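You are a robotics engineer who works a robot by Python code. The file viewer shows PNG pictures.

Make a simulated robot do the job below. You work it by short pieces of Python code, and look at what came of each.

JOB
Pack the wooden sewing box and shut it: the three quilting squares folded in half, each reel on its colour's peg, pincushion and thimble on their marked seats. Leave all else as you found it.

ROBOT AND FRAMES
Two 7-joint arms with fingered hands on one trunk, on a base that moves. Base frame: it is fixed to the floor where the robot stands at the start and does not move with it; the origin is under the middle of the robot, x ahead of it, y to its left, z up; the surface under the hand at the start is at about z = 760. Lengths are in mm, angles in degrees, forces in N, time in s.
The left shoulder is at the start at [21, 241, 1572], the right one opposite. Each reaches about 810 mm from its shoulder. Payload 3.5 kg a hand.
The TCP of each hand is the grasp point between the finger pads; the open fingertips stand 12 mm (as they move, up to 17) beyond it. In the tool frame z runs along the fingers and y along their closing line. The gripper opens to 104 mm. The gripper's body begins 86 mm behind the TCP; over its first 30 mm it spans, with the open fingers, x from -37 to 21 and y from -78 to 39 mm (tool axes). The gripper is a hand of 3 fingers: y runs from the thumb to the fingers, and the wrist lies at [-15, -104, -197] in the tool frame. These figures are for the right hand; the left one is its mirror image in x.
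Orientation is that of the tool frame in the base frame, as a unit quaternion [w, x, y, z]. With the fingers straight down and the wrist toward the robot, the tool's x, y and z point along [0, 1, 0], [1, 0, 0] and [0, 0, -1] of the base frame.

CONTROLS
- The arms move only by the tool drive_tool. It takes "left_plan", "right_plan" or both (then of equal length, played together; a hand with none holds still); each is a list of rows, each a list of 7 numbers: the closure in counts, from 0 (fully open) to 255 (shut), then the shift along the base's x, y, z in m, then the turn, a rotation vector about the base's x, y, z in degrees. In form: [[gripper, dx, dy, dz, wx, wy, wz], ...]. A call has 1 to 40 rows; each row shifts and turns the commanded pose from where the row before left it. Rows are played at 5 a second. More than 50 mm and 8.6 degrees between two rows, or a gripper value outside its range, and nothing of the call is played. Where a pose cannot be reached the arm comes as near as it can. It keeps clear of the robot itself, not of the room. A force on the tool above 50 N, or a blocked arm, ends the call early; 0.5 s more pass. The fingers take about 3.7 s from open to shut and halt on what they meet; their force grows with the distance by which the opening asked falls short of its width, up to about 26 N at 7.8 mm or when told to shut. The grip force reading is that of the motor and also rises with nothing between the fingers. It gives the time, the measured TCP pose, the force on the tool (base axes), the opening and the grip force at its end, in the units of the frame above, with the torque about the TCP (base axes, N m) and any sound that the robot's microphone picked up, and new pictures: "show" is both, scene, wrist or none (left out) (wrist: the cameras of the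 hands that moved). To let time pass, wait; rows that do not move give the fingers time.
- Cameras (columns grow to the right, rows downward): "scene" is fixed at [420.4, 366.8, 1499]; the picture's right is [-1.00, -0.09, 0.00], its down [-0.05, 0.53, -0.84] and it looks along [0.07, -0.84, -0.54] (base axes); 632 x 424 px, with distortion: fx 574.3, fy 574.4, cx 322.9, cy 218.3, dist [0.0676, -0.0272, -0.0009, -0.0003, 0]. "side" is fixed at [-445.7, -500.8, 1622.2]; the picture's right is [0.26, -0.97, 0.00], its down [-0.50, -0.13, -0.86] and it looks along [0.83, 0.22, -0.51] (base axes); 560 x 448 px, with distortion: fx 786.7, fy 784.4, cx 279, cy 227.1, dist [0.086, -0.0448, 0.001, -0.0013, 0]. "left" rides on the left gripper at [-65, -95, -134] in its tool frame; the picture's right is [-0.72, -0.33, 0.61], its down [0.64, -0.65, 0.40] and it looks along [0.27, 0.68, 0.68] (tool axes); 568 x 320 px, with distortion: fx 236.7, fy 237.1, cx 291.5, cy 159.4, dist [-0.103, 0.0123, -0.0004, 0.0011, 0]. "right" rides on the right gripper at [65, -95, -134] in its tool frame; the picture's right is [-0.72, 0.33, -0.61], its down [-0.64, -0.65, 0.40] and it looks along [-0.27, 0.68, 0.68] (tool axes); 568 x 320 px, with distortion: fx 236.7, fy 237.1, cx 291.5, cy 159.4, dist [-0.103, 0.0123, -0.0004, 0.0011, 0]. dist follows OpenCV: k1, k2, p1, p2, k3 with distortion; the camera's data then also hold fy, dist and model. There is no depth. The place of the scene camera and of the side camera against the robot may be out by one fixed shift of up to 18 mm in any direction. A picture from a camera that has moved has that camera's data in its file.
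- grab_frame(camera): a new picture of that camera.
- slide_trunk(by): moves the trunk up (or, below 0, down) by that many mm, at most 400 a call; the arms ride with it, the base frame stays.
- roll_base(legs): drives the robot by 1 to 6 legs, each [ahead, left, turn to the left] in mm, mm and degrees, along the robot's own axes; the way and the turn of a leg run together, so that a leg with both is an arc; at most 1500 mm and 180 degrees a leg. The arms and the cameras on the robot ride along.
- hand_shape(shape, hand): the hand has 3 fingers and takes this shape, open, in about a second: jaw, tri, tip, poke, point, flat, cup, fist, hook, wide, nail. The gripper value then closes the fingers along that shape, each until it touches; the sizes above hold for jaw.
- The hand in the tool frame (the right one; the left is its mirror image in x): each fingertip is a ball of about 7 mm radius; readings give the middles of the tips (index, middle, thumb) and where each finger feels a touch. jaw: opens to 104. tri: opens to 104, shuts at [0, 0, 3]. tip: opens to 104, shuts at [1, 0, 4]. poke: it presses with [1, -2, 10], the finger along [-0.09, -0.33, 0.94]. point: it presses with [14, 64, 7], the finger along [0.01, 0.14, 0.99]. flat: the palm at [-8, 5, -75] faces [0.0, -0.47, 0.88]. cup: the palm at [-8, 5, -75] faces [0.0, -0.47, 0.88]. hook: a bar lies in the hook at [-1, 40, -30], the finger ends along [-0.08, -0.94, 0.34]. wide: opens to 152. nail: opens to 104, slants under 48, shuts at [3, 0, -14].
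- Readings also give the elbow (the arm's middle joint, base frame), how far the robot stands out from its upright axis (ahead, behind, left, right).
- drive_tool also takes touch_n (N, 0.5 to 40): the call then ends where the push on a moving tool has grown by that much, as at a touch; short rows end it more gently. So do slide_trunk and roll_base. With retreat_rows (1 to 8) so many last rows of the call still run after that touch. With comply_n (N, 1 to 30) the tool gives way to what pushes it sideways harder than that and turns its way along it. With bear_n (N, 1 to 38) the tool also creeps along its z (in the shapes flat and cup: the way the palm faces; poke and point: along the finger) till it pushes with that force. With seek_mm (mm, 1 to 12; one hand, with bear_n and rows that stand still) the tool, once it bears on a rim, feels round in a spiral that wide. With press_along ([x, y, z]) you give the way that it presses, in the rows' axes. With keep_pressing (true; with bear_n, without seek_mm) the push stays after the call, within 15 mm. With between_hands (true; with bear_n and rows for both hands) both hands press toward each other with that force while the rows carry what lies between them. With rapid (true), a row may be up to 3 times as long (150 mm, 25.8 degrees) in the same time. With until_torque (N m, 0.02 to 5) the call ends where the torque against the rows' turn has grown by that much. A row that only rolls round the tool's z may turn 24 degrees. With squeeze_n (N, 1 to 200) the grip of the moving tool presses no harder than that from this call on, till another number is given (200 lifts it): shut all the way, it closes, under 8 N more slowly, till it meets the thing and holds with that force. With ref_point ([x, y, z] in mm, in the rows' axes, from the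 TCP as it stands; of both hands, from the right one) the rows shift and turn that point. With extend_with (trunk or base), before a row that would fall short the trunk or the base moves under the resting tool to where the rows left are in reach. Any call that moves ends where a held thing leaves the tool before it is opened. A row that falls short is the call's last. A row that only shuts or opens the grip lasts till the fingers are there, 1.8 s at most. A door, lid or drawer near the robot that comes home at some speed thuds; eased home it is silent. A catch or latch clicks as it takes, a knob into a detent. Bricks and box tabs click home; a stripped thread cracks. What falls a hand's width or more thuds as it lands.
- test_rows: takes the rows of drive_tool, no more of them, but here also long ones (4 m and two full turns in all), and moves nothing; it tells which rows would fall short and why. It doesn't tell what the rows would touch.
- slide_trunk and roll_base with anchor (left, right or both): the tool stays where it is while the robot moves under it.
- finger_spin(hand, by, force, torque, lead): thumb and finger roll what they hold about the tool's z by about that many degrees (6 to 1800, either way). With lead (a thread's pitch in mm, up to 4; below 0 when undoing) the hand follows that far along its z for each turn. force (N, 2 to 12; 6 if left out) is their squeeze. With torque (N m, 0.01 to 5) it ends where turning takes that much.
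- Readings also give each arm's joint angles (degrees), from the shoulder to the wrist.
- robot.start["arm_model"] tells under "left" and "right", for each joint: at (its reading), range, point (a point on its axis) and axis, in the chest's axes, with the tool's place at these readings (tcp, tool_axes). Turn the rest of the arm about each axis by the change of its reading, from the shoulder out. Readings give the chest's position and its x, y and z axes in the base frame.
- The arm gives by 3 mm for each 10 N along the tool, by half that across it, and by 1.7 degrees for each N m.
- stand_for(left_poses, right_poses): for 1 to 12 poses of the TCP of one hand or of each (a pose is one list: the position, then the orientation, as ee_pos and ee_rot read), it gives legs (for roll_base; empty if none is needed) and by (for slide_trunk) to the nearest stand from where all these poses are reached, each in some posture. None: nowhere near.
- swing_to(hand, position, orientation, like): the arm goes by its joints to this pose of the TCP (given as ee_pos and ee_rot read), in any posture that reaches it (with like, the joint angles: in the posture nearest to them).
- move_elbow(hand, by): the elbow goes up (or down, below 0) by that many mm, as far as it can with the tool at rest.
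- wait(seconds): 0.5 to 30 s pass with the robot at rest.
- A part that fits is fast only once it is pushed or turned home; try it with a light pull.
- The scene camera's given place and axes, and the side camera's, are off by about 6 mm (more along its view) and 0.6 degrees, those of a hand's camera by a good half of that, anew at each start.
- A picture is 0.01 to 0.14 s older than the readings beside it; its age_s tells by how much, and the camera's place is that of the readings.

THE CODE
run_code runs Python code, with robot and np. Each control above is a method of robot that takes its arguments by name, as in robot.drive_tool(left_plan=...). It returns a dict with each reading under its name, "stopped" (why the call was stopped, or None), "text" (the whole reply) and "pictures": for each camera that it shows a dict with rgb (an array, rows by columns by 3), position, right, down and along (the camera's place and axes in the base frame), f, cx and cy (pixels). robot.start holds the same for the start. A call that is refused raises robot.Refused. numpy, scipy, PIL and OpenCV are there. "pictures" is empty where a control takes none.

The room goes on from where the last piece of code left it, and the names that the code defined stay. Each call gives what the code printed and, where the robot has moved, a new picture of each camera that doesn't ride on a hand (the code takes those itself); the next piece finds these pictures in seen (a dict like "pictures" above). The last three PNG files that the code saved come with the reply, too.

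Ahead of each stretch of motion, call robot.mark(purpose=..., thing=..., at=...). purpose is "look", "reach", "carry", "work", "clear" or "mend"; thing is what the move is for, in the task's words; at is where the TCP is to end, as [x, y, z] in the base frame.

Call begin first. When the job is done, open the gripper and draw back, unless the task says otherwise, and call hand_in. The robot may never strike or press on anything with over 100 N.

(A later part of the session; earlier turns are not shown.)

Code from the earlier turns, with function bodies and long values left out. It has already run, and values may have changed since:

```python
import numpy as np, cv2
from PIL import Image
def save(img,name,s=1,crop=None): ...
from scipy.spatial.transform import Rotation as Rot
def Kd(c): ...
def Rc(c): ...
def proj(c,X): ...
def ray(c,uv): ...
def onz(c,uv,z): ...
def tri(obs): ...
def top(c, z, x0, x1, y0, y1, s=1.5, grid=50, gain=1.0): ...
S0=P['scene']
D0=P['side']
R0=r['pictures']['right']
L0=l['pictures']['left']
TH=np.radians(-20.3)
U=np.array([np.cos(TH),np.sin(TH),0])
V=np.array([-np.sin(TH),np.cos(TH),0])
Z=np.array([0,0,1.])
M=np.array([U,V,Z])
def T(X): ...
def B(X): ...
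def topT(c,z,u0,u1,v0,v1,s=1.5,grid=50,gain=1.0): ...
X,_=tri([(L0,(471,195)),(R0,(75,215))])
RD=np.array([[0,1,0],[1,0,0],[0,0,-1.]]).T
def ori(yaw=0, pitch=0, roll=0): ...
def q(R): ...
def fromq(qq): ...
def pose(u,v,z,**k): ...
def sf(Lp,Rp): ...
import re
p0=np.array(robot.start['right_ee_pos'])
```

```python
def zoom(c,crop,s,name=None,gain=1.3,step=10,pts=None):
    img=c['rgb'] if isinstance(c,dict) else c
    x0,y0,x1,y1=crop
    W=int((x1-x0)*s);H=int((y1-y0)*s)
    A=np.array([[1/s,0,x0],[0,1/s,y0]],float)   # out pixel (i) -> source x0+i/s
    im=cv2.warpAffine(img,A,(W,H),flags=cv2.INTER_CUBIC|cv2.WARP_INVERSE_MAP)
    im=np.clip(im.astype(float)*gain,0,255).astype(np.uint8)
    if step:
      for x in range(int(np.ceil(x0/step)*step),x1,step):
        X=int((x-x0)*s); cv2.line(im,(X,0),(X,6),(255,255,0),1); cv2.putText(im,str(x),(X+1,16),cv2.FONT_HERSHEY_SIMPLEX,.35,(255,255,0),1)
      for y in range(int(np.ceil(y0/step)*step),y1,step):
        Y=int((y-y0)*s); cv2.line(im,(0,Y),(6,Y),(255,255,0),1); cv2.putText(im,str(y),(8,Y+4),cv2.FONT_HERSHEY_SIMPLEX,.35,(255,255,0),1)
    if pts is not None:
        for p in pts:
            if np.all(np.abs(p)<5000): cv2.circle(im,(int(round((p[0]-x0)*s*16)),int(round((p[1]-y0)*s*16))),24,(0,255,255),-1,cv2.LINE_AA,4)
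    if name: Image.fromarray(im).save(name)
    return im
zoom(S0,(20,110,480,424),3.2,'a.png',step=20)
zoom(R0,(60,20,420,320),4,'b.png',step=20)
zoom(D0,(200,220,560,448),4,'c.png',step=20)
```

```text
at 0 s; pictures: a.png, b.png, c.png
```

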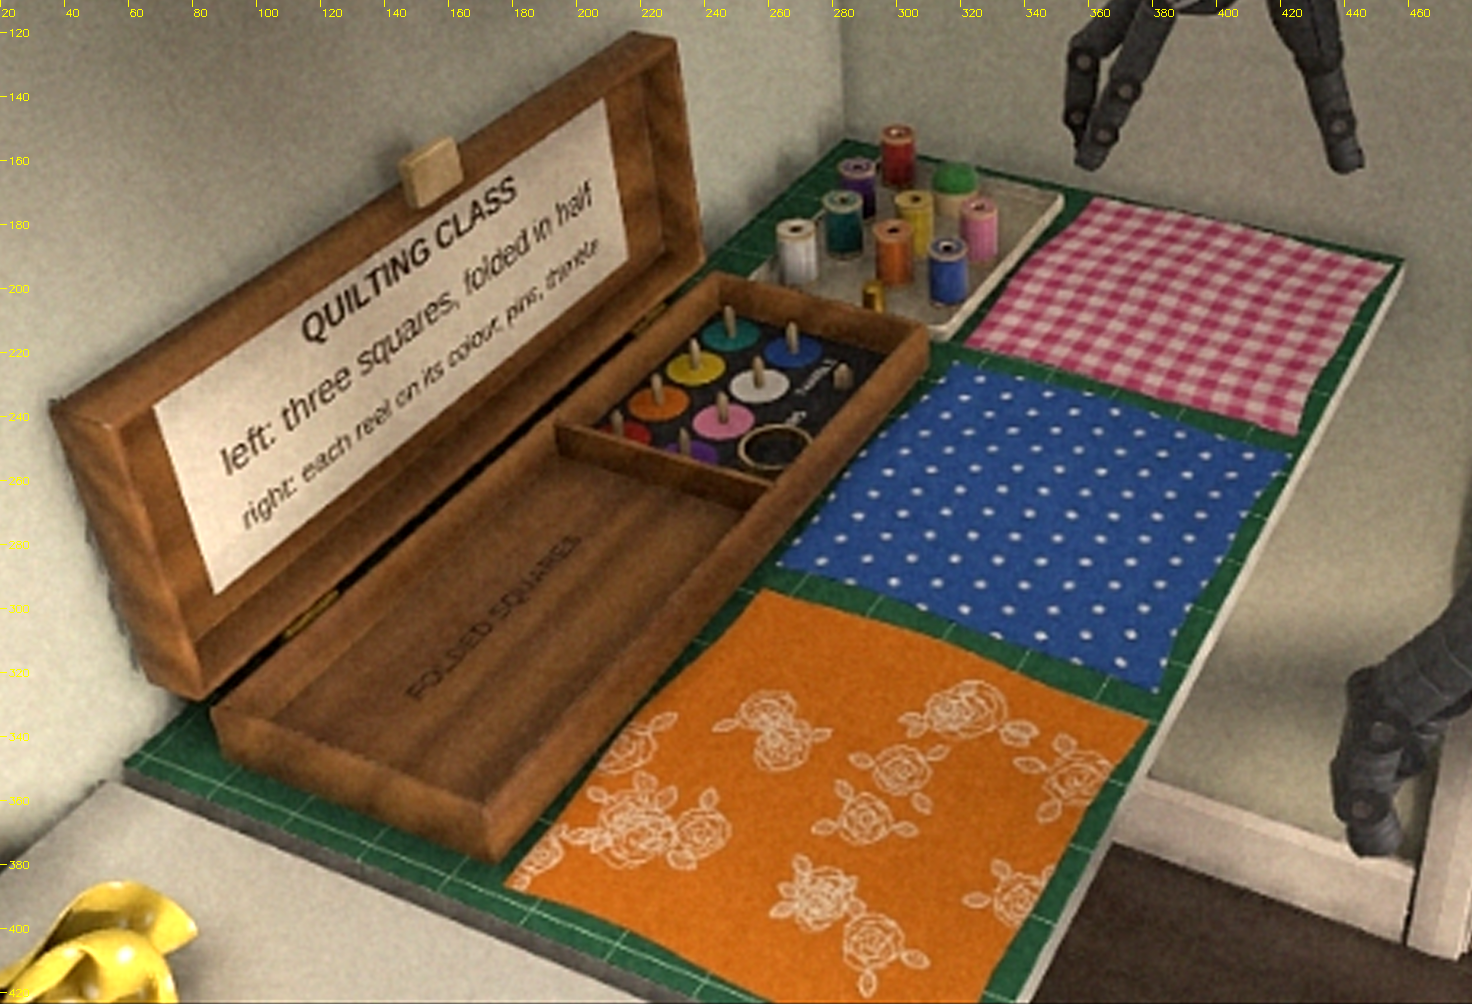

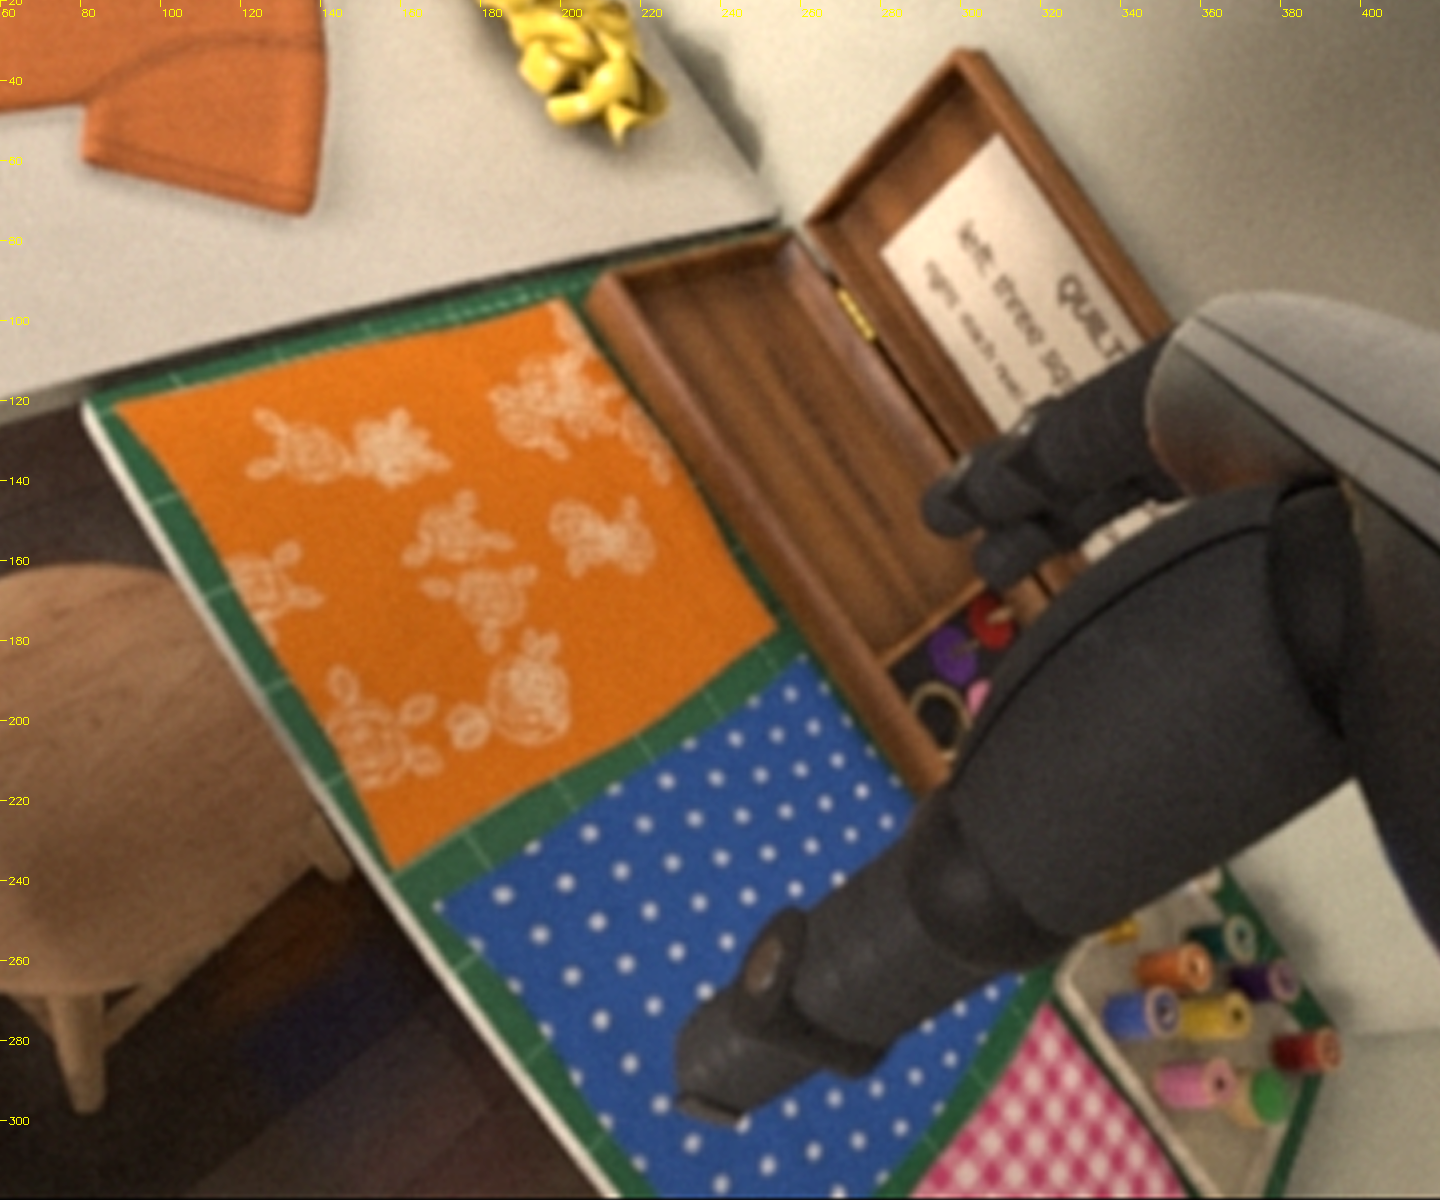

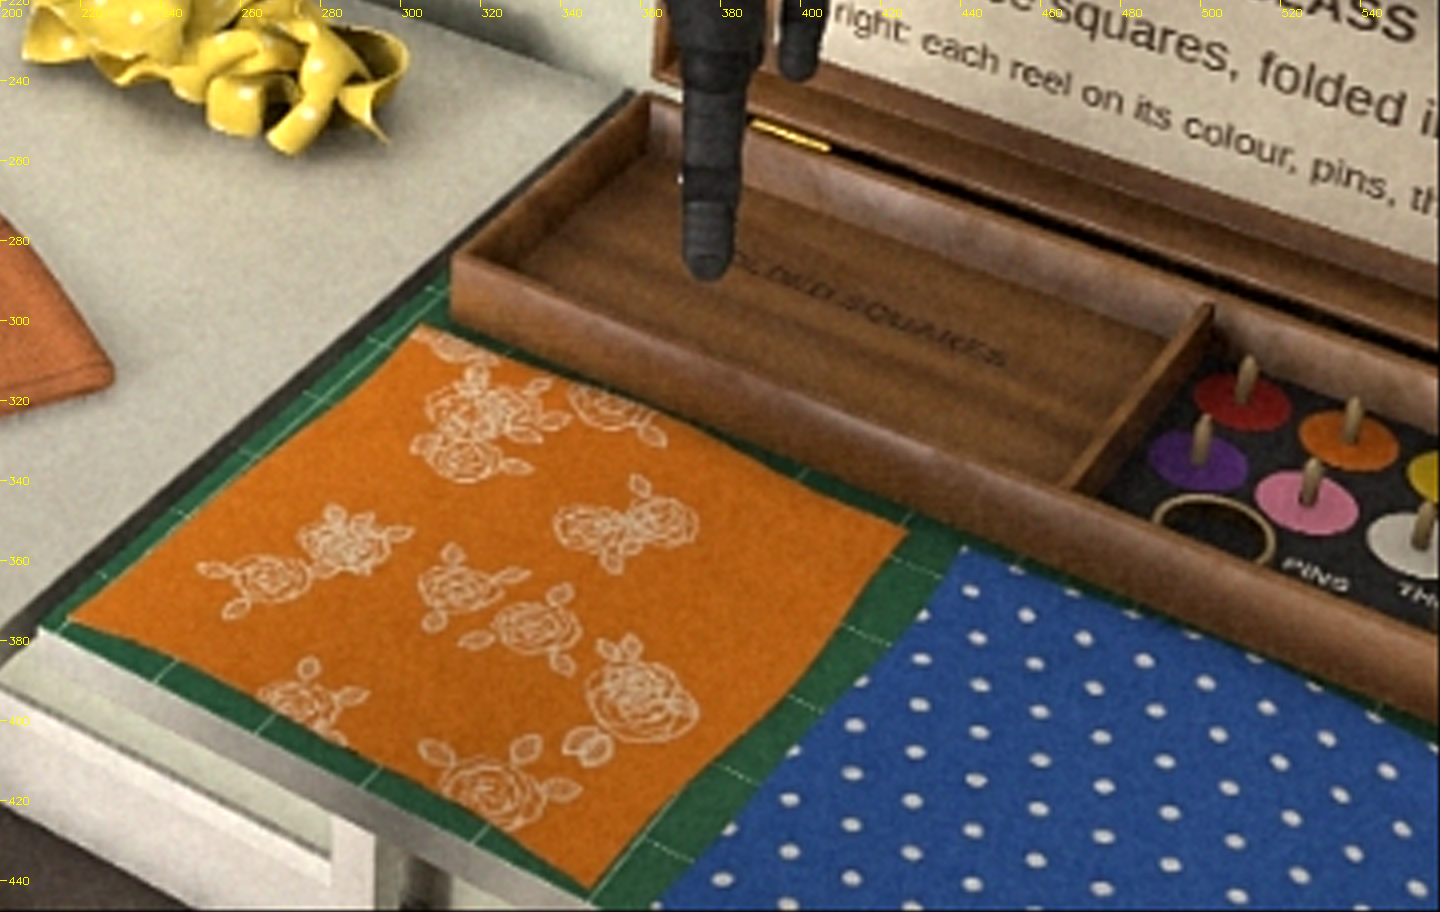

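```python
from scipy.optimize import least_squares
def s_(x,y): return (20+x/3.2,110+y/3.2)
def r_(x,y): return (60+x/4,20+y/4)
def d_(x,y): return (200+x/4,220+y/4)
def l_(x,y): return (x/2-.25,y/2-.25)
OBS={
'or_fl':{'S':s_(504,886),'R':r_(562,298),'D':d_(421,323),'L':l_(760,132)},
'or_fr':{'S':s_(762,588),'R':r_(778,627),'D':d_(908,533),'L':l_(945,30)},
'or_nr':{'S':s_(1151,721),'R':r_(395,872),'D':d_(590,887),'L':l_(1075,169)},
'or_nl':{'R':r_(114,405),'D':d_(68,622),'L':l_(816,275)},
'bl_fl':{'S':s_(776,567),'R':r_(804,654),'D':d_(964,546),'L':l_(963,18)},
'bl_nl':{'S':s_(1157,692),'R':r_(433,907),'L':l_(1098,152)},
'pk_fl':{'S':s_(964,346),'R':r_(1047,1003)},
'box_nl_top':{'S':s_(484,806),'R':r_(604,274),'D':d_(451,256)},
'box_nl_bot':{'S':s_(500,863),'R':r_(585,303),'D':d_(450,318)},
'box_fl_top':{'S':s_(211,708),'R':r_(792,229),'D':d_(643,91)},
'card_bl':{'S':s_(216,596),'R':r_(880,249)},
'card_tl':{'S':s_(153,408),'R':r_(999,134)},
'ring':{'S':s_(776,448),'D':d_(1214,535),'R':r_(939,719)},
'pinkdisk':{'S':s_(723,422),'D':d_(1306,502)},
'orangedisk':{'S':s_(659,403),'D':d_(1349,440)},
'reddisk':{'R':r_(991,622),'D':d_(1243,402)},
'purpledisk':{'R':r_(953,655),'D':d_(1199,460)},
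'r_blue':{'S':s_(947,247),'R':r_(1162,1012)},
'r_orange':{'S':s_(894,230),'R':r_(1196,968)},
'r_yellow':{'S':s_(914,199),'R':r_(1236,1015)},
'r_pink':{'S':s_(980,206),'R':r_(1219,1083)},
'r_red':{'S':s_(898,132),'R':r_(1327,1050)},
'r_purple':{'S':s_(857,167),'R':r_(1285,981)},
'r_teal':{'S':s_(843,200),'R':r_(1239,937)},
'hinge':{'S':s_(312,614),'R':r_(857,314),'D':d_(790,136),'L':l_(765,11)},
'sleeve':{'R':r_(311,213),'D':d_(114,384),'L':l_(721,220)},
}
CAM0={'S':S0,'R':R0,'D':D0,'L':L0}
def adj(c,p):
    c2=dict(c); R=Rot.from_rotvec(np.radians(p[3:6]))
    c2['position']=np.array(c['position'],float)+p[:3]
    for k in ('right','down','along'): c2[k]=R.apply(c[k])
    return c2
names=list(OBS); X0=np.array([tri([(CAM0[k],uv) for k,uv in OBS[n].items()])[0] for n in names])
sig={'S':(10,.6),'D':(10,.6),'R':(2.5,.3),'L':(2.5,.3)}
def res(p):
    cams={k:adj(CAM0[k],p[6*i:6*i+6]) for i,k in enumerate('SRDL')}
    X=p[24:].reshape(-1,3); o=[]
    for i,k in enumerate('SRDL'): o+=list(p[6*i:6*i+3]/sig[k][0])+list(p[6*i+3:6*i+6]/sig[k][1])
    for j,n in enumerate(names):
        for k,uv in OBS[n].items(): o+=list((proj(cams[k],X[j])[0]-uv)/.5)
    zs=[X[j,2] for j,n in enumerate(names) if n[:3] in('or_','bl_','pk_')]
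    o+=list((np.array(zs)-np.mean(zs))/1.)
    return np.array(o)
so=least_squares(res,np.r_[np.zeros(24),X0.ravel()],loss='soft_l1')
print(np.round(so.x[:24].reshape(4,6),2), so.cost)
CA={k:adj(CAM0[k],so.x[6*i:6*i+6]) for i,k in enumerate('SRDL')}
for n,X in zip(names,so.x[24:].reshape(-1,3)): print(n,T(X))
S=CA['S']
zt=np.mean([X[2] for n,X in zip(names,so.x[24:].reshape(-1,3)) if n[:3] in('or_','bl_','pk_')]);print(zt)
print('wall floor line',T(onz(S,[(366,375),(420,393),(475,410)],0)))
print('table corners',T(onz(S,[s_(1405,261),s_(846,140),s_(123,765)],zt)))
save(topT(S,zt,450,1050,-900,80,1.5,gain=1.4),'a.png')
```

```text
[[-7.60e-01 -1.58e+01  5.33e+00  1.09e+00 -1.40e-01  6.00e-02]
 [ 9.40e-01 -3.90e-01  7.50e-01 -2.50e-01 -1.20e-01 -1.00e-02]
 [ 2.03e+00 -3.11e+00 -1.04e+00 -1.20e-01 -5.10e-01 -2.30e-01]
 [-1.04e+00  1.23e+00 -1.02e+00  7.00e-02  6.00e-02 -2.00e-02]] 24.81562776435475
or_fl [752.8  10.6 769.7]
or_fr [ 750.5 -235.9  769.6]
or_nr [ 498.7 -231.5  770.3]
or_nl [502.4  15.5 769.5]
bl_fl [ 754.8 -258.8  769.6]
bl_nl [ 503.8 -254.4  770.1]
pk_fl [ 755.9 -529.7  769.7]
box_nl_top [764.2   1.6 806.8]
box_nl_bot [762.5   1.4 772.4]
box_fl_top [940.    3.3 806.6]
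card_bl [974.6 -43.8 834.9]
card_tl [979.6 -44.1 959.2]
ring [ 804.  -344.9  785.1]
pinkdisk [ 857.6 -365.3  776.7]
orangedisk [ 908.8 -365.5  777.1]
reddisk [ 908.4 -318.9  777.3]
purpledisk [ 856.6 -319.   778. ]
r_blue [ 789.7 -573.5  819.5]
r_orange [ 838.1 -581.3  819. ]
r_yellow [ 845.2 -629.1  819.3]
r_pink [ 792.8 -636.8  821.7]
r_red [ 907.1 -722.9  819.9]
r_purple [ 911.8 -660.2  817.6]
r_teal [ 892.2 -601.7  821.1]
hinge [943.9 -75.5 807.2]
sleeve [636.7  97.3 770.6]
769.8011812010718
wall floor line [[ 714.  -780.8    0. ]
 [ 528.9 -786.6    0. ]
 [ 354.7 -797.6    0. ]]
table corners [[ 496.2 -780.4  769.8]
 [ 988.6 -779.   769.8]
 [ 986.8   29.3  769.8]]
at 0 s; pictures: a.png
```

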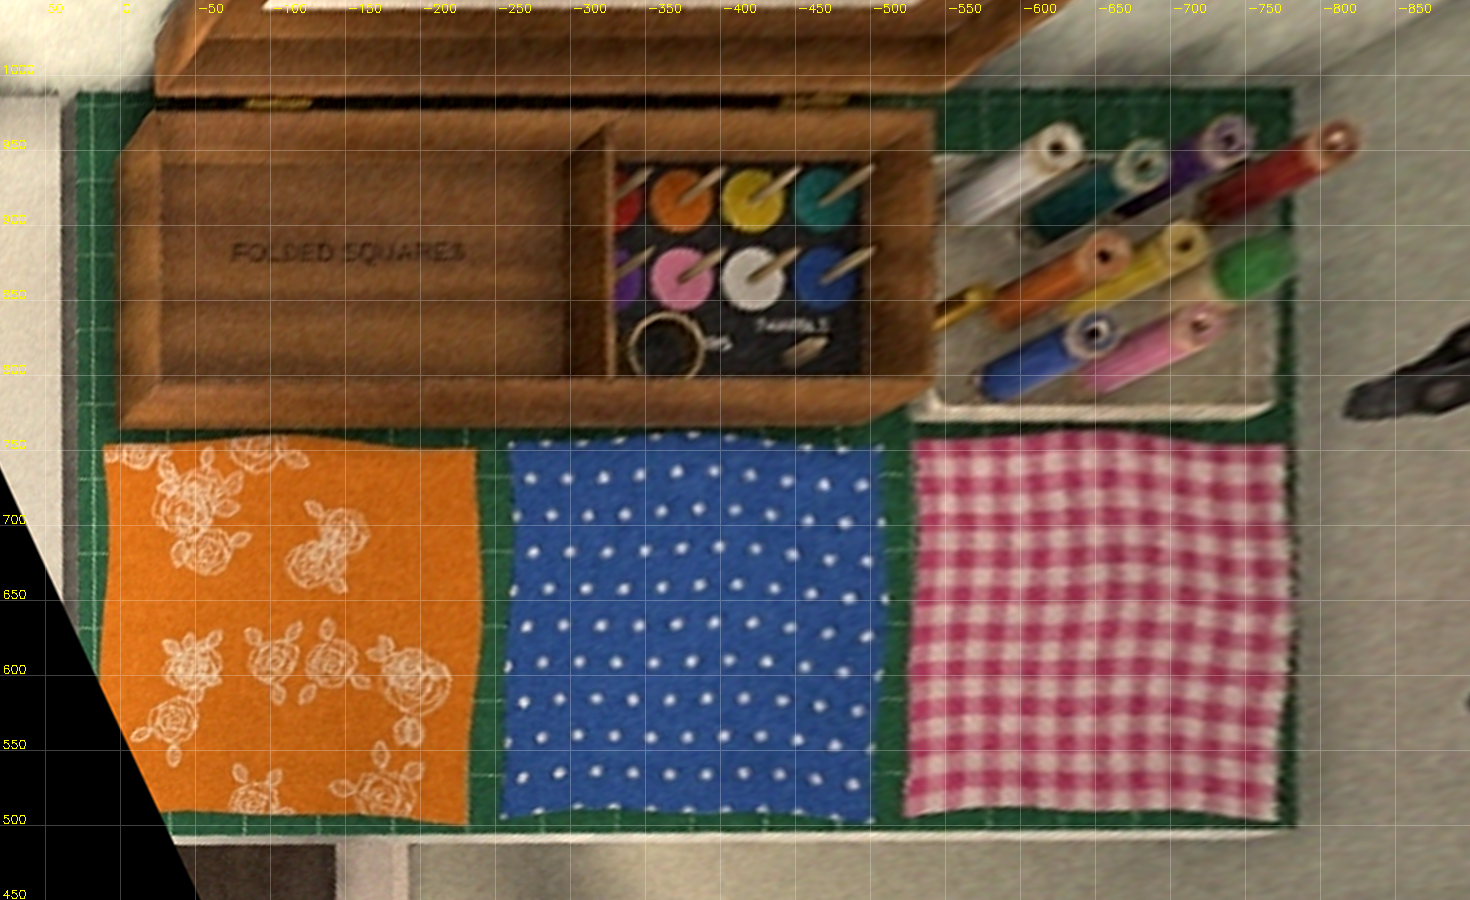

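```python
import time
def need(x,z):
    d=(np.array([x,-226,z])-p0)/1000
    t=robot.test_rows(right_plan=[[0,*d,0,0,0]])['text']
    m=re.search(r'in reach with the trunk moved by (-?[\d.]+)',t)
    if m: return float(m.group(1))
    return 0 if 'would fall short' not in t else -999
t0=time.time()
for z in (450,600,770):
    out=[]
    for x in range(400,900,25):
        out.append((x,need(x,z)))
        if out[-1][1]==-999: break
    print(z,out,time.time()-t0)
```

```text
450 [(400, -450.0), (425, -450.0), (450, -450.0), (475, -500.0), (500, -500.0), (525, -500.0), (550, -500.0), (575, -550.0), (600, -550.0), (625, -550.0), (650, -600.0), (675, -600.0), (700, -600.0), (725, -650.0), (750, -650.0), (775, -650.0), (800, -650.0), (825, -999)] 3.7448666095733643
600 [(400, -300.0), (425, -350.0), (450, -350.0), (475, -350.0), (500, -350.0), (525, -400.0), (550, -400.0), (575, -450.0), (600, -450.0), (625, -450.0), (650, -500.0), (675, -500.0), (700, -550.0), (725, -550.0), (750, -600.0), (775, -600.0), (800, -650.0), (825, -650.0), (850, -650.0), (875, -999)] 7.7167956829071045
770 [(400, -150.0), (425, -150.0), (450, -200.0), (475, -200.0), (500, -250.0), (525, -250.0), (550, -250.0), (575, -300.0), (600, -300.0), (625, -350.0), (650, -400.0), (675, -400.0), (700, -450.0), (725, -500.0), (750, -550.0), (775, -550.0), (800, -600.0), (825, -600.0), (850, -650.0), (875, -999)] 11.260311841964722
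at 0 s; pictures: scene, side
```

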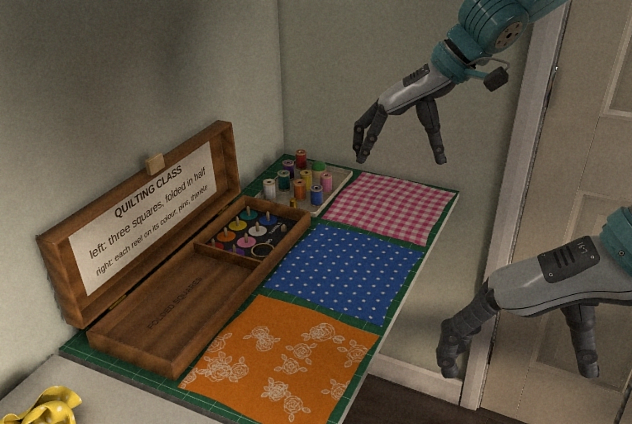

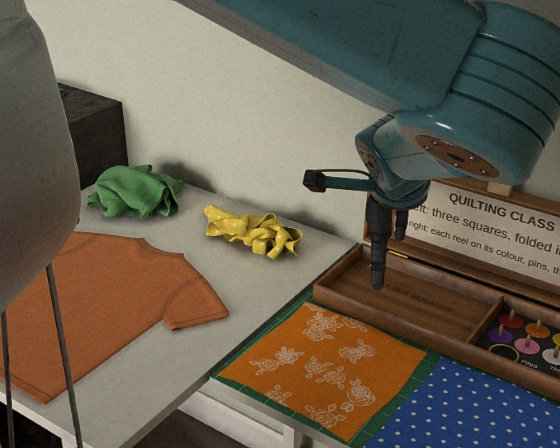

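```python
AM=robot.start['arm_model']
def fk(hand,qd,chest):
    m=AM[hand]; cp,cR=chest
    R=np.eye(3); t=np.zeros(3); pts=[]; axs=[]
    for i in range(7):
        p=np.array(m['point'][i]); a=np.array(m['axis'][i]); a=a/np.linalg.norm(a)
        pts.append(R@p+t); axs.append(R@a)
        Ri=Rot.from_rotvec(a*np.radians(qd[i]-m['at'][i])).as_matrix()
        t=R@(p-Ri@p)+t; R=R@Ri
    tcp=R@np.array(m['tcp'])+t; Rt=R@np.array(m['tool_axes']).T
    return cp+cR@tcp, cR@Rt, cp+np.array(pts)@cR.T, np.array(axs)@cR.T
def chest_of(o): return np.array(o['chest position'],float), np.array(o['chest axes'],float).T
def chest_guess(x,y,h,tr):
    off=np.interp(-tr,[0,380,450,500,550,600,650],[0,0,26,45,80,120,170])
    pit=np.degrees(np.arcsin(off/450))
    R=Rot.from_euler('z',h,degrees=True)
    return np.array([x,y,1572.5+tr])+R.apply([off,0,0]), (R*Rot.from_euler('y',pit,degrees=True)).as_matrix()
def ik(hand,p,R,chest,q0,W=None,it=60):
    qd=np.array(q0,float); rg=np.array(AM[hand]['range']); W=np.ones(7) if W is None else np.array(W,float)
    for _ in range(it):
        t,Rt,pts,ax=fk(hand,qd,chest)
        e=np.r_[(p-t)/300,Rot.from_matrix(R.as_matrix()@Rt.T).as_rotvec()]
        if np.abs(e).max()<1e-4: break
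        J=np.vstack([np.cross(ax,t-pts).T/300,ax.T])*W
        n=np.linalg.norm(e)
        if n>.2: e*=.2/n
        qd+=np.degrees(W*(J.T@np.linalg.solve(J@J.T+1e-4*np.eye(6),e)))
        qd=np.clip(qd,rg[:,0]+1,rg[:,1]-1)
    t,Rt,pts,ax=fk(hand,qd,chest)
    return qd,np.linalg.norm(p-t),pts
def family(hand,p,R,chest,j2s=(-10,0,10,20,30,45,60,75),q0=(40,10,-30,80,0,-40,30)):
    out=[]
    for j2 in j2s:
        qq=np.array(q0,float);qq[1]=j2
        qd,e,pts=ik(hand,p,R,chest,qq,W=[1,0,1,1,1,1,1])
        if e<1: out.append((np.round(qd),T(pts[3]),T(pts[5])))
    return out
ch=chest_of(robot.start)
for h in ('left','right'):
    t,Rt,pts,ax=fk(h,robot.start[h+'_joint angles'],ch); print(t,pts[3])
print(robot.test_rows(right_plan=[[0,0.0,0.1,0.1,0,0,0]]))
def showfam(h,P,R,ch):
    print(h,P)
    for f in family(h,B(P),R,ch): print('   ',*f)
ch=chest_guess(21,-520,0,-550)
showfam('left',[628,-25,768],ori(),ch); showfam('right',[628,-197,768],ori(),ch)
showfam('left',[905,-61,790],ori(pitch=15),ch); showfam('right',[905,-233,790],ori(pitch=15),ch)
ch=chest_guess(21,-520,0,-400)
showfam('left',[630,-566,768],ori(),ch); showfam('right',[630,-736,768],ori(yaw=-15),ch)
```

```text
[ 282.68391122  -18.60269256 1111.97062356] [  74.39187792  254.19081415 1274.62710143]
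[ 375.84546305 -425.8353074  1101.30125497] [  43.45442548 -513.72556012 1443.59409371]
{'stopped': None, 'text': 'every row is in reach\nright fingertips at the last pose, as now bent (base frame): [[434.0, -319.0, 1198.0], [435.0, -336.0, 1197.0], [317.0, -325.0, 1199.0]]', 'every row is in reach': '', 'right fingertips at the last pose, as now bent (base frame)': [[434.0, -319.0, 1198.0], [435.0, -336.0, 1197.0], [317.0, -325.0, 1199.0]], 'pictures': {}}
left [628, -25, 768]
    [  45.  -10.   26.  110.    2. -110.  -42.] [ 404.4 -191.1  788.3] [523.6  -9.9 965.2]
    [  41.    0.   17.  110.   14. -109.  -30.] [ 374.7 -150.4  774.3] [523.6  -9.9 965.2]
    [  39.   10.    9.  110.   24. -105.  -19.] [ 346.6 -109.1  772.4] [523.6  -9.9 965.2]
    [  38.   20.    2.  110.   33. -100.   -9.] [320.9 -68.5 781.3] [523.6  -9.9 965.2]
    [ 38.  30.  -6. 110.  41. -94.  -0.] [298.2 -29.8 800.4] [523.6  -9.9 965.2]
    [ 43.  45. -21. 110.  51. -82.  11.] [271.6  22.  847.7] [523.6  -9.9 965.2]
    [ 60.  60. -50. 110.  60. -66.  23.] [256.7  63.7 924.3] [523.6  -9.9 965.2]
right [628, -197, 768]
left [905, -61, 790]
    [ 81. -10.  29.  31.  -5. -52. -34.] [ 495.9 -155.7  941.7] [753.1 -45.9 953.4]
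    [ 79.   0. -10.  31.  25. -50. -20.] [ 484.9 -123.7  935.2] [753.1 -45.9 953.4]
    [ 85.  10. -56.  31.  61. -41.  -7.] [476.8 -90.7 956.6] [753.1 -45.9 953.4]
right [905, -233, 790]
left [630, -566, 768]
right [630, -736, 768]
    [-10. -10.  29. 129.  -6. -78.   3.] [ 266.1 -671.3  873.4] [ 525.2 -723.6  965.3]
    [-15.   0.  23. 129.  -3. -79.  15.] [ 260.5 -726.2  874.7] [ 525.2 -723.5  965.3]
    [-18.  10.  17. 129.  -1. -79.  27.] [ 263.  -778.2  884.1] [ 525.2 -723.5  965.3]
    [-21.  20.  12. 129.   1. -79.  38.] [ 272.9 -825.8  900.6] [ 525.2 -723.5  965.3]
    [-23.  30.   7. 129.   3. -79.  49.] [ 289.2 -867.8  923.1] [ 525.2 -723.5  965.3]
    [-24.  45.  -1. 129.   6. -78.  65.] [ 324. -918.  966.] [ 525.2 -723.5  965.3]
    [-21.  60. -12. 129.   9. -76.  82.] [ 368.8 -949.8 1017. ] [ 525.2 -723.5  965.3]
    [ -3.  75. -38. 129.  11. -73.  99.] [ 423.9 -959.8 1075.8] [ 525.2 -723.6  965.3]
at 0 s; pictures: scene, side
```

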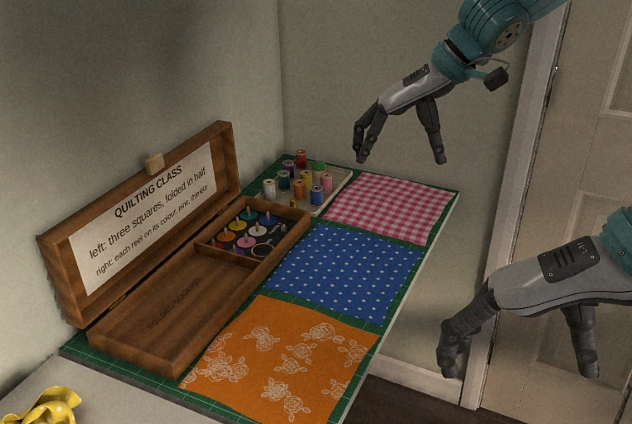

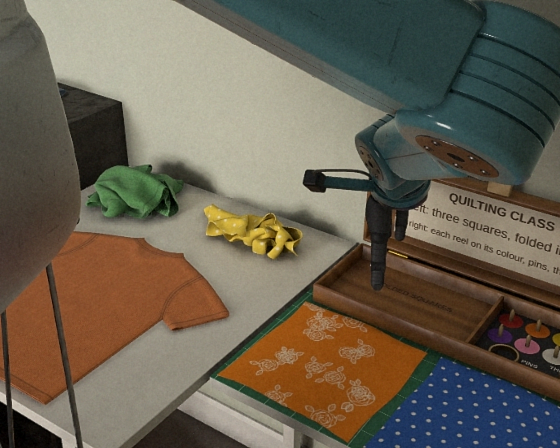

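```python
I3=(np.zeros(3),np.eye(3))
ZC={}
for h in ('left','right'):
    t,Rt,pts,ax=fk(h,np.zeros(7),I3); ZC[h]=(t,Rt,pts,ax); print(h,np.round(t),'\n',np.round(Rt,2),'\n',np.round(pts),'\n',np.round(ax,3))
```

```text
left [ -15.  225. -800.] 
 [[ 0.   0.8 -0.6]
 [ 1.  -0.   0. ]
 [-0.  -0.6 -0.8]] 
 [[  20.  174.    0.]
 [  20.  240.    0.]
 [  20.  240.  -91.]
 [  49.  241. -302.]
 [  20.  241. -391.]
 [  20.  241. -580.]
 [  20.  241. -635.]] 
 [[ 0. -1.  0.]
 [ 1.  0. -0.]
 [-0.  0.  1.]
 [-0. -1.  0.]
 [-0.  0.  1.]
 [-0. -1.  0.]
 [ 0.  0.  1.]]
right [ -15. -225. -800.] 
 [[ 0.   0.8 -0.6]
 [ 1.  -0.   0. ]
 [ 0.  -0.6 -0.8]] 
 [[  20. -174.    0.]
 [  20. -240.    0.]
 [  20. -240.  -91.]
 [  49. -241. -302.]
 [  20. -240. -391.]
 [  20. -240. -580.]
 [  20. -240. -635.]] 
 [[ 0. -1.  0.]
 [-1.  0.  0.]
 [-0.  0. -1.]
 [ 0. -1.  0.]
 [-0. -0. -1.]
 [-0. -1.  0.]
 [-0.  0. -1.]]
at 0 s; pictures: none, as the robot has not moved
```

```python
SW=np.radians(np.arange(-90,151,5.))
def aik(hand,p,R,chest,sw=SW):
    """all postures by swivel (0: elbow down, + outward). returns q (n,7), elbow, wrist, margin"""
    sg=1 if hand=='left' else -1
    cp,cR=chest; t0,R0_,pts,ax=ZC[hand]
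    Rm=R.as_matrix() if isinstance(R,Rot) else R
    Rh=cR.T@Rm@R0_.T
    w=cR.T@(np.array(p)-cp)-Rh@(t0-pts[5]); sh=pts[1]
    d=w-sh; D=np.linalg.norm(d)
    a=pts[3]-sh; b=pts[5]-pts[3]; la,lb=np.linalg.norm(a),np.linalg.norm(b)
    c=(D*D-la*la-lb*lb)/(2*la*lb)
    if abs(c)>1: return None
    off=np.arccos(a@b/la/lb); q4=np.arccos(c)+off
    R4=Rot.from_rotvec([0,-q4,0]).as_matrix()
    w0=a+R4@b; n0=w0/np.linalg.norm(w0); e0=a-(a@n0)*n0; e0/=np.linalg.norm(e0)
    n=d/D; dn=np.array([-.3,0,-1.]); e1=dn-(dn@n)*n; e1/=np.linalg.norm(e1); e2=np.cross(n,e1)*sg
    E=np.cos(sw)[:,None]*e1+np.sin(sw)[:,None]*e2
    F0=np.array([n0,e0,np.cross(n0,e0)]).T
    F=np.stack([np.tile(n,(len(sw),1)),E,np.cross(n,E)],2)
    Rs=F@F0.T
    eu=Rot.from_matrix(Rs).as_euler('YXZ',degrees=True)
    q1,q2,q3=-eu[:,0],sg*eu[:,1],sg*eu[:,2]
    Rw=np.transpose(Rs@R4,(0,2,1))@Rh
    ew=Rot.from_matrix(Rw).as_euler('ZYZ',degrees=True)   # middle angle >=0 -> q6<=0
    Q=np.c_[q1,q2,q3,np.full(len(sw),np.degrees(q4)),sg*ew[:,0],-ew[:,1],sg*ew[:,2]]
    rg=np.array(AM[hand]['range']); mg=np.minimum(Q-rg[:,0],rg[:,1]-Q)
    mg[:,3]=np.minimum(Q[:,3]-20,144-Q[:,3])
    el=cp+(sh+Rs@a)@cR.T
    return Q,el,cp+cR@w,mg.min(1),cp+cR@sh
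o=aik('right',robot.start['right_ee_pos'],fromq(robot.start['right_ee_rot']),chest_of(robot.start))
i=np.argmin(np.linalg.norm(o[1]-robot.start['right_elbow'],axis=1)); print(np.degrees(SW[i]),o[0][i].round(),o[1][i])
o=aik('left',robot.start['left_ee_pos'],fromq(robot.start['left_ee_rot']),chest_of(robot.start))
i=np.argmin(np.linalg.norm(o[1]-robot.start['left_elbow'],axis=1)); print(np.degrees(SW[i]),o[0][i].round(),o[1][i])
WALL=-798;ZT=768
def chestT(u,v,h,tr):
    b=B([u,v,0]); return chest_guess(b[0],b[1],h+np.degrees(TH),tr)
def clear_el(el):
    e=el@M.T
    c1=e[:,1]-WALL
    du=np.maximum(0,493-e[:,0]); dz=np.maximum(0,e[:,2]-ZT); c2=np.hypot(du,dz)
    c3=np.sqrt(np.maximum(0,265-e[:,0])**2+np.maximum(0,40-e[:,1])**2+dz**2)
    return np.minimum(np.minimum(c1,c2),c3)-60
def okset(hand,P_,R,ch,jm=5,cm=15):
    o=aik(hand,B(P_),R,ch)
    if o is None: return np.zeros(len(SW),bool)
    Q,el,w,mg,sh=o
    sg=1 if hand=='left' else -1
    elc=(el-ch[0])@ch[1]
    selfok=(elc[:,1]*sg>215)|(elc[:,0]>190)
    return (mg>jm)&(clear_el(el)>cm)&selfok
def rng(m): 
    return None if not m.any() else (int(round(np.degrees(SW[m].min()))),int(round(np.degrees(SW[m].max()))))
def stand_ok(u,v,h,tr):
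    ch=chestT(u,v,h,tr); sr=T(ch[0]+ch[1]@np.array([20,-241,0]))
    return np.hypot(u-320,v+237)>=262 and np.hypot(u-270,v-70)>=262 and v>=-520 and sr[1]-70>WALL+15 and u<=260
stands=[(50,-100),(55,-200),(70,-300),(100,-380),(150,-440),(200,-475),(250,-495)]
def search(tasks,trs=(-350,-400,-450,-500,-550,-600,-650),hs=range(-40,51,10),stands=stands):
    for (u,v) in stands:
        for h in hs:
            s=[]
            for tr in trs:
                if not stand_ok(u,v,h,tr): continue
                ch=chestT(u,v,h,tr)
                ms=[okset(hd,P_,R,ch) for hd,P_,R in tasks]
                if all(m.sum()>=3 for m in ms): s.append((tr,[rng(m) for m in ms]))
            if s: print((u,v,h),[a for a,b in s],s[len(s)//2][1])
for pit in (0,20):
    print('lay',pit); search([('left',[905,-61,800],ori(pitch=pit)),('right',[905,-233,800],ori(pitch=pit))])
print('orange');search([('left',[628,-25,768],ori()),('right',[628,-197,768],ori())],hs=(0,10,20,30))
print('blue');search([('left',[630,-293,768],ori()),('right',[630,-465,768],ori())],hs=(0,10,20,30))
print('pink');search([('left',[630,-566,768],ori(yaw=-15)),('right',[630,-736,768],ori(yaw=-15))])
```

```text
85.0 [ -1.  68. -35.  99.  30. -30.  44.] [  42.79101771 -513.38345753 1442.75630864]
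29.999999999999996 [  8.   7. -66. 107. -24. -88.  65.] [  71.80125604  253.29776776 1274.13752974]
lay 0
(150, -440, 20) [-650] [(-20, 150), (30, 150)]
(200, -475, 20) [-600, -650] [(-20, 145), (50, 150)]
(200, -475, 30) [-650] [(15, 150), (80, 150)]
(250, -495, 20) [-550, -600, -650] [(-35, 135), (50, 150)]
(250, -495, 30) [-600, -650] [(5, 150), (100, 150)]
lay 20
(50, -100, -10) [-650] [(65, 145), (30, 150)]
(50, -100, 0) [-650] [(55, 150), (60, 150)]
(55, -200, 0) [-600, -650] [(65, 150), (60, 150)]
(55, -200, 10) [-650] [(25, 150), (65, 145)]
(100, -380, 10) [-600, -650] [(55, 140), (65, 150)]
(100, -380, 20) [-650] [(40, 150), (75, 150)]
(150, -440, 10) [-650] [(55, 125), (70, 150)]
(150, -440, 20) [-600, -650] [(60, 145), (80, 150)]
(150, -440, 30) [-650] [(25, 150), (75, 150)]
(200, -475, 10) [-650] [(55, 110), (100, 150)]
(200, -475, 20) [-550, -600, -650] [(35, 135), (50, 150)]
(200, -475, 30) [-600, -650] [(65, 150), (95, 150)]
(200, -475, 40) [-650] [(50, 150), (95, 145)]
(250, -495, 20) [-550, -600, -650] [(50, 130), (60, 150)]
(250, -495, 30) [-550, -600, -650] [(40, 145), (70, 150)]
(250, -495, 40) [-600, -650] [(65, 150), (115, 150)]
orange
(50, -100, 0) [-350, -400, -450, -500, -550, -600, -650] [(30, 145), (-5, 145)]
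(50, -100, 10) [-350, -400, -450, -500, -550, -600, -650] [(15, 150), (-15, 135)]
(50, -100, 20) [-450, -500, -550, -600] [(45, 150), (-25, 115)]
(55, -200, 0) [-350, -400, -450, -500, -550, -600, -650] [(-15, 135), (15, 150)]
(55, -200, 10) [-350, -400, -450, -500, -550, -600, -650] [(-5, 145), (0, 145)]
(55, -200, 20) [-400, -450, -500, -550, -600, -650] [(50, 150), (-10, 135)]
(55, -200, 30) [-450, -500, -550, -600] [(40, 150), (-20, 120)]
(100, -380, 10) [-450, -500, -550, -600, -650] [(-30, 120), (45, 150)]
(100, -380, 20) [-350, -400, -450, -500, -550, -600, -650] [(-20, 135), (20, 150)]
(100, -380, 30) [-450, -500, -550, -600, -650] [(0, 150), (85, 150)]
(150, -440, 20) [-400, -450, -500, -550, -600, -650] [(-30, 120), (85, 150)]
(150, -440, 30) [-400, -450, -500, -550, -600, -650] [(-15, 135), (95, 150)]
(200, -475, 20) [-450, -500, -550, -600, -650] [(-20, 110), (90, 140)]
(200, -475, 30) [-350, -400, -450, -500, -550, -600, -650] [(-25, 130), (30, 150)]
(250, -495, 30) [-400, -450, -500, -550, -600] [(-30, 125), (85, 145)]
blue
(55, -200, 0) [-450, -500, -550, -600, -650] [(45, 150), (-30, 120)]
(55, -200, 10) [-650] [(130, 140), (25, 60)]
(100, -380, 0) [-350, -400, -450, -500, -550, -600] [(10, 145), (10, 145)]
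(100, -380, 10) [-350, -400, -450, -500, -550] [(10, 150), (5, 135)]
(100, -380, 20) [-350, -400, -450, -500] [(25, 150), (-5, 125)]
(100, -380, 30) [-450, -500] [(60, 130), (-10, 45)]
(150, -440, 0) [-350, -400, -450, -500, -550] [(5, 135), (25, 150)]
(150, -440, 10) [-350, -400, -450, -500, -550, -600] [(20, 145), (15, 145)]
(150, -440, 20) [-350, -400, -450, -500] [(25, 150), (5, 130)]
(150, -440, 30) [-350, -400, -450, -500] [(20, 150), (0, 120)]
(200, -475, 10) [-350, -400, -450, -500, -550] [(10, 135), (20, 150)]
(200, -475, 20) [-350, -400, -450, -500] [(20, 145), (10, 140)]
(200, -475, 30) [-350, -400, -450] [(35, 145), (0, 130)]
(250, -495, 20) [-400, -450, -500] [(10, 140), (15, 145)]
(250, -495, 30) [-350, -400, -450] [(20, 140), (5, 130)]
pink
(55, -200, -40) [-600, -650] [(95, 150), (10, 150)]
(55, -200, -30) [-550, -600, -650] [(40, 150), (-30, 140)]
(55, -200, -20) [-650] [(120, 135), (-40, 25)]
(100, -380, -40) [-500] [(5, 135), (25, 50)]
(100, -380, -30) [-400, -450, -500, -550, -600] [(0, 145), (0, 25)]
(100, -380, -20) [-350, -400, -450, -500, -550] [(10, 150), (-20, 25)]
(100, -380, -10) [-400, -450, -500, -550] [(35, 150), (-25, 15)]
(100, -380, 0) [-550] [(80, 125), (-40, 5)]
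(150, -440, -40) [-400] [(0, 130), (20, 35)]
(150, -440, -30) [-350, -400, -450, -500] [(10, 140), (0, 15)]
(150, -440, -20) [-500, -550] [(75, 150), (-5, 10)]
(150, -440, -10) [-350, -550] [(65, 150), (-15, 5)]
(150, -440, 0) [-350, -400, -450, -500] [(30, 145), (-10, 5)]
(150, -440, 10) [-500] [(70, 115), (-20, 0)]
at 0 s; pictures: none, as the robot has not moved
```

```python
from scipy.spatial.transform import Slerp
from scipy.interpolate import PchipInterpolator
ST=dict(robot.start); GR={'left':0,'right':0}; LOG=[]
def upd(o,quiet=False):
    global ST
    for k,v in o.items():
        if k not in('pictures','text'): ST[k]=v
    LOG.append({k:v for k,v in ST.items() if k not in('pictures','arm_model','text')})
    if not quiet: rep(o)
    return o
def cur(h): return np.array(ST[h+'_ee_pos'],float),fromq(ST[h+'_ee_rot'])
def ypr(R):
    e=(Rot.from_euler('z',-TH)*R*Rot.from_matrix(RD).inv()).as_euler('ZXY',degrees=True); return np.round([e[0],-e[2],e[1]],1)
def swiv(h):
    sw=np.radians(np.arange(-90,151,1.)); o=aik(h,*cur(h),chest_of(ST),sw)
    return None if o is None else int(round(np.degrees(sw[np.argmin(np.linalg.norm(o[1]-ST[h+'_elbow'],axis=1))])))
def rep(o=None,hands=('left','right')):
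    if o is not None: print('t',ST['t'],'stopped:',o.get('stopped'))
    for h in hands:
        p,R=cur(h); print(' ',h,T(p),'ypr',ypr(R),'F',T(ST[h+'_wrist_force']),'gap',ST[h+'_finger_gap'],'gf',ST[h+'_grip_force'],'elbow',T(ST[h+'_elbow']),'sw',swiv(h),'q',np.round(ST[h+'_joint angles']).astype(int))
    b=ST['robot x, y, heading']; cp,cR=chest_of(ST)
    print('  base',T([b[0],b[1],0])[:2],round(b[2]-np.degrees(TH),1),'chest',T(cp),'pitch',round(np.degrees(np.arcsin(-cR[2,0])),1),'trunk',ST['trunk travel left (down, up)'],'out',ST['stands out'])
def path(h,wps,start=None):
    p,R=cur(h) if start is None else start
    Ps=[p]+[B(w[0]) for w in wps]; Rs=[R]; Gs=[GR[h]]
    for w in wps:
        Rs.append(w[1] if len(w)>1 and w[1] is not None else Rs[-1]); Gs.append(w[2] if len(w)>2 and w[2] is not None else Gs[-1])
    return np.array(Ps),Rs,np.array(Gs,float)
def plan(step=35,astep=6.5,ease=True,hold=0,gstep=16,**hw):
    pa={h:path(h,w) for h,w in hw.items()}
    n=len(next(iter(hw.values())))
    seg=np.zeros(n); st=np.broadcast_to(np.array(step,float),(n,))
    for h,(Ps,Rs,Gs) in pa.items():
        for i in range(n):
            seg[i]=max(seg[i],np.linalg.norm(Ps[i+1]-Ps[i])/st[i],np.degrees((Rs[i+1]*Rs[i].inv()).magnitude())/astep,abs(Gs[i+1]-Gs[i])/gstep,1e-3)
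    s=np.r_[0,np.cumsum(seg)]; N=int(np.ceil(s[-1]))+(1 if ease and s[-1]>1.5 else 0)
    while True:
        w=np.ones(N)
        if ease and N>=3: w[0]=w[-1]=.5
        t=np.r_[0,np.cumsum(w)]; t=np.minimum(t/t[-1]*s[-1],s[-1]); out={}; ok=True
        for h,(Ps,Rs,Gs) in pa.items():
            PP=B(PchipInterpolator(s,Ps@M.T)(t)) if n>1 else Ps[0]+np.outer(t/s[-1],Ps[1]-Ps[0])
            RR=Slerp(s,Rot.concatenate(Rs))(t); GG=np.interp(t,s,Gs)
            rows=[[float(round(GG[i+1])),*map(float,(PP[i+1]-PP[i])/1000),*map(float,(RR[i+1]*RR[i].inv()).as_rotvec(degrees=True))] for i in range(N)]
            a=np.array(rows)
            if np.linalg.norm(a[:,1:4],axis=1).max()>.049 or np.linalg.norm(a[:,4:],axis=1).max()>8.4: ok=False
            out[h+'_plan']=rows+[[rows[-1][0],0,0,0,0,0,0]]*hold
        if ok: return out
        N+=1
def test(pl):
    t=robot.test_rows(**pl)['text']; return t
def run(pl,check=True,quiet=False,**kw):
    if check:
        t=test(pl)
        if 'every row is in reach' not in t: print('NOT RUN:',t); raise RuntimeError('reach')
    o=robot.drive_tool(**pl,**kw)
    for k,v in pl.items(): GR[k[:-5]]=v[-1][0]
    return upd(o,quiet)
def mark(purpose,thing,at): robot.mark(purpose=purpose,thing=thing,at=[float(round(a,1)) for a in B(at)])
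def grab(c): return robot.grab_frame(camera=c)['pictures'][c]
def relstand(P_,stand,dz=0):
    # table point as it will lie at 'stand' -> the same place relative to the robot now (table coords)
    u,v,h=stand; b=ST['robot x, y, heading']; bt=T([b[0],b[1],0]); h0=b[2]-np.degrees(TH)
    d=Rot.from_euler('z',h0-h,degrees=True).apply(np.array(P_,float)-[u,v,0])
    return bt+d+[0,0,dz], h0-h
STAND=(112,-398,15)
pL,dy=relstand([610,-25,900],STAND,400); pR,_=relstand([610,-197,900],STAND,400)
print(pL,pR,dy)
pl=plan(left=[(pL,ori(yaw=dy),150)],right=[(pR,ori(yaw=dy),150)],step=42)
print(len(pl['left_plan']),test(pl))
ch=chest_of(ST)
for h,p in(('left',pL),('right',pR)):
    o=aik(h,B(p),ori(yaw=dy),ch); print(h,rng(o[3]>3))
```

```text
[ 461.31667058  417.60586497 1300.        ] [ 477.20441162  246.34121688 1300.        ] 5.300000000000001
15 every row is in reach
left fingertips at the last pose, as now bent (base frame): [[633.0, 211.0, 1297.0], [638.0, 228.0, 1296.0], [521.0, 247.0, 1298.0]]
right fingertips at the last pose, as now bent (base frame): [[590.0, 56.0, 1297.0], [587.0, 39.0, 1296.0], [475.0, 80.0, 1298.0]]
left (-35, 130)
right (35, 150)
at 0 s; pictures: scene, side
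```

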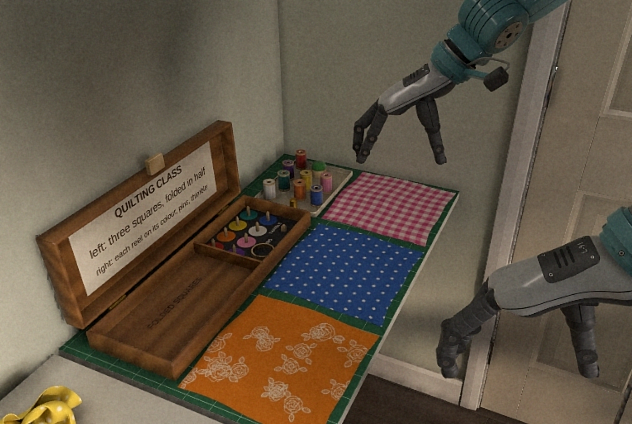

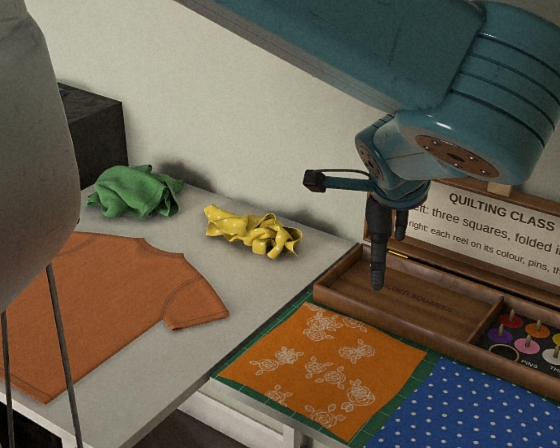

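```python
mark('reach','orange quilting square',[628,-111,768])
o=run(pl)
print(o['text'])
FR=[]  # hand pictures kept for calibration
def snap(*cs):
    out=[]
    for c in cs:
        p=grab(c); p['name']=c; p['st']=LOG[-1] if LOG else None; FR.append(p); out.append(p)
    return out if len(out)>1 else out[0]
a,b=snap('left','right'); save(np.vstack([a['rgb'],b['rgb']]),'a.png',2)
```

```text
t 3.5 stopped: None
  left [ 461.5  418.6 1300.7] ypr [ 5.3 -0.   0.2] F [-0.3 -1.1  0.1] gap 41.6 gf 0.1 elbow [  91.1  436.7 1410. ] sw 43 q [ 48  30 -34  85  40 -76  12]
  right [ 476.3  245.  1300.1] ypr [ 5.3 -0.1 -0.1] F [ 0.2 -0.6  1. ] gap 40.7 gf 0.0 elbow [ 322.5  -50.2 1450. ] sw 60 q [ 63 -11 -63  64  15 -94  73]
  base [-0.1  0.2] 20.3 chest [ 5.0000e-01 -1.0000e-01  1.5724e+03] pitch 0.1 trunk [-667.0, 88.0] out [650.0, 240.0, 450.0, 300.0]
t: 3.5
left_ee_pos: [578.1, 232.5, 1300.7]
left_ee_rot: [-0.001, 0.793, 0.609, 0.001]
left_wrist_force: [-0.6, -0.9, 0.1]
left_moment: [0.12, -0.07, 0.07]
left_finger_gap: 41.6
left_grip_force: 0.1
left_shape: jaw
left_fingertips: [[-5.9, 28.0, 3.8], [10.7, 29.0, 3.6], [0.2, -28.1, 2.4]]
left_joint angles: [48.1, 30.0, -33.5, 84.6, 40.3, -76.1, 12.0]
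left_elbow: [237.0, 378.0, 1410.0]
right_ee_pos: [531.7, 64.5, 1300.1]
right_ee_rot: [0.0, 0.793, 0.609, -0.001]
right_wrist_force: [0.0, -0.6, 1.0]
right_moment: [0.07, 0.09, 0.05]
right_finger_gap: 40.7
right_grip_force: 0.0
right_shape: jaw
right_fingertips: [[6.7, 25.8, 4.3], [-11.1, 28.8, 4.0], [-0.3, -27.4, 3.2]]
right_joint angles: [62.7, -10.7, -63.1, 64.4, 14.6, -94.2, 72.6]
right_elbow: [285.0, -159.0, 1450.0]
left joints allow a turn about the tool's z of: [70.0, -50.0]
right joints allow a turn about the tool's z of: [30.0, -110.0]
trunk travel left (down, up): [-667.0, 88.0]
robot x, y, heading: [0.0, 0.2, -0.0]
stands out: [650.0, 240.0, 450.0, 300.0]
chest position: [0.4, -0.3, 1572.4]
chest axes: [[1.0, 0.0, -0.0016], [0.0, 1.0, 0.0002], [0.0016, -0.0002, 1.0]]
at 4 s; pictures: scene, side, a.png
```

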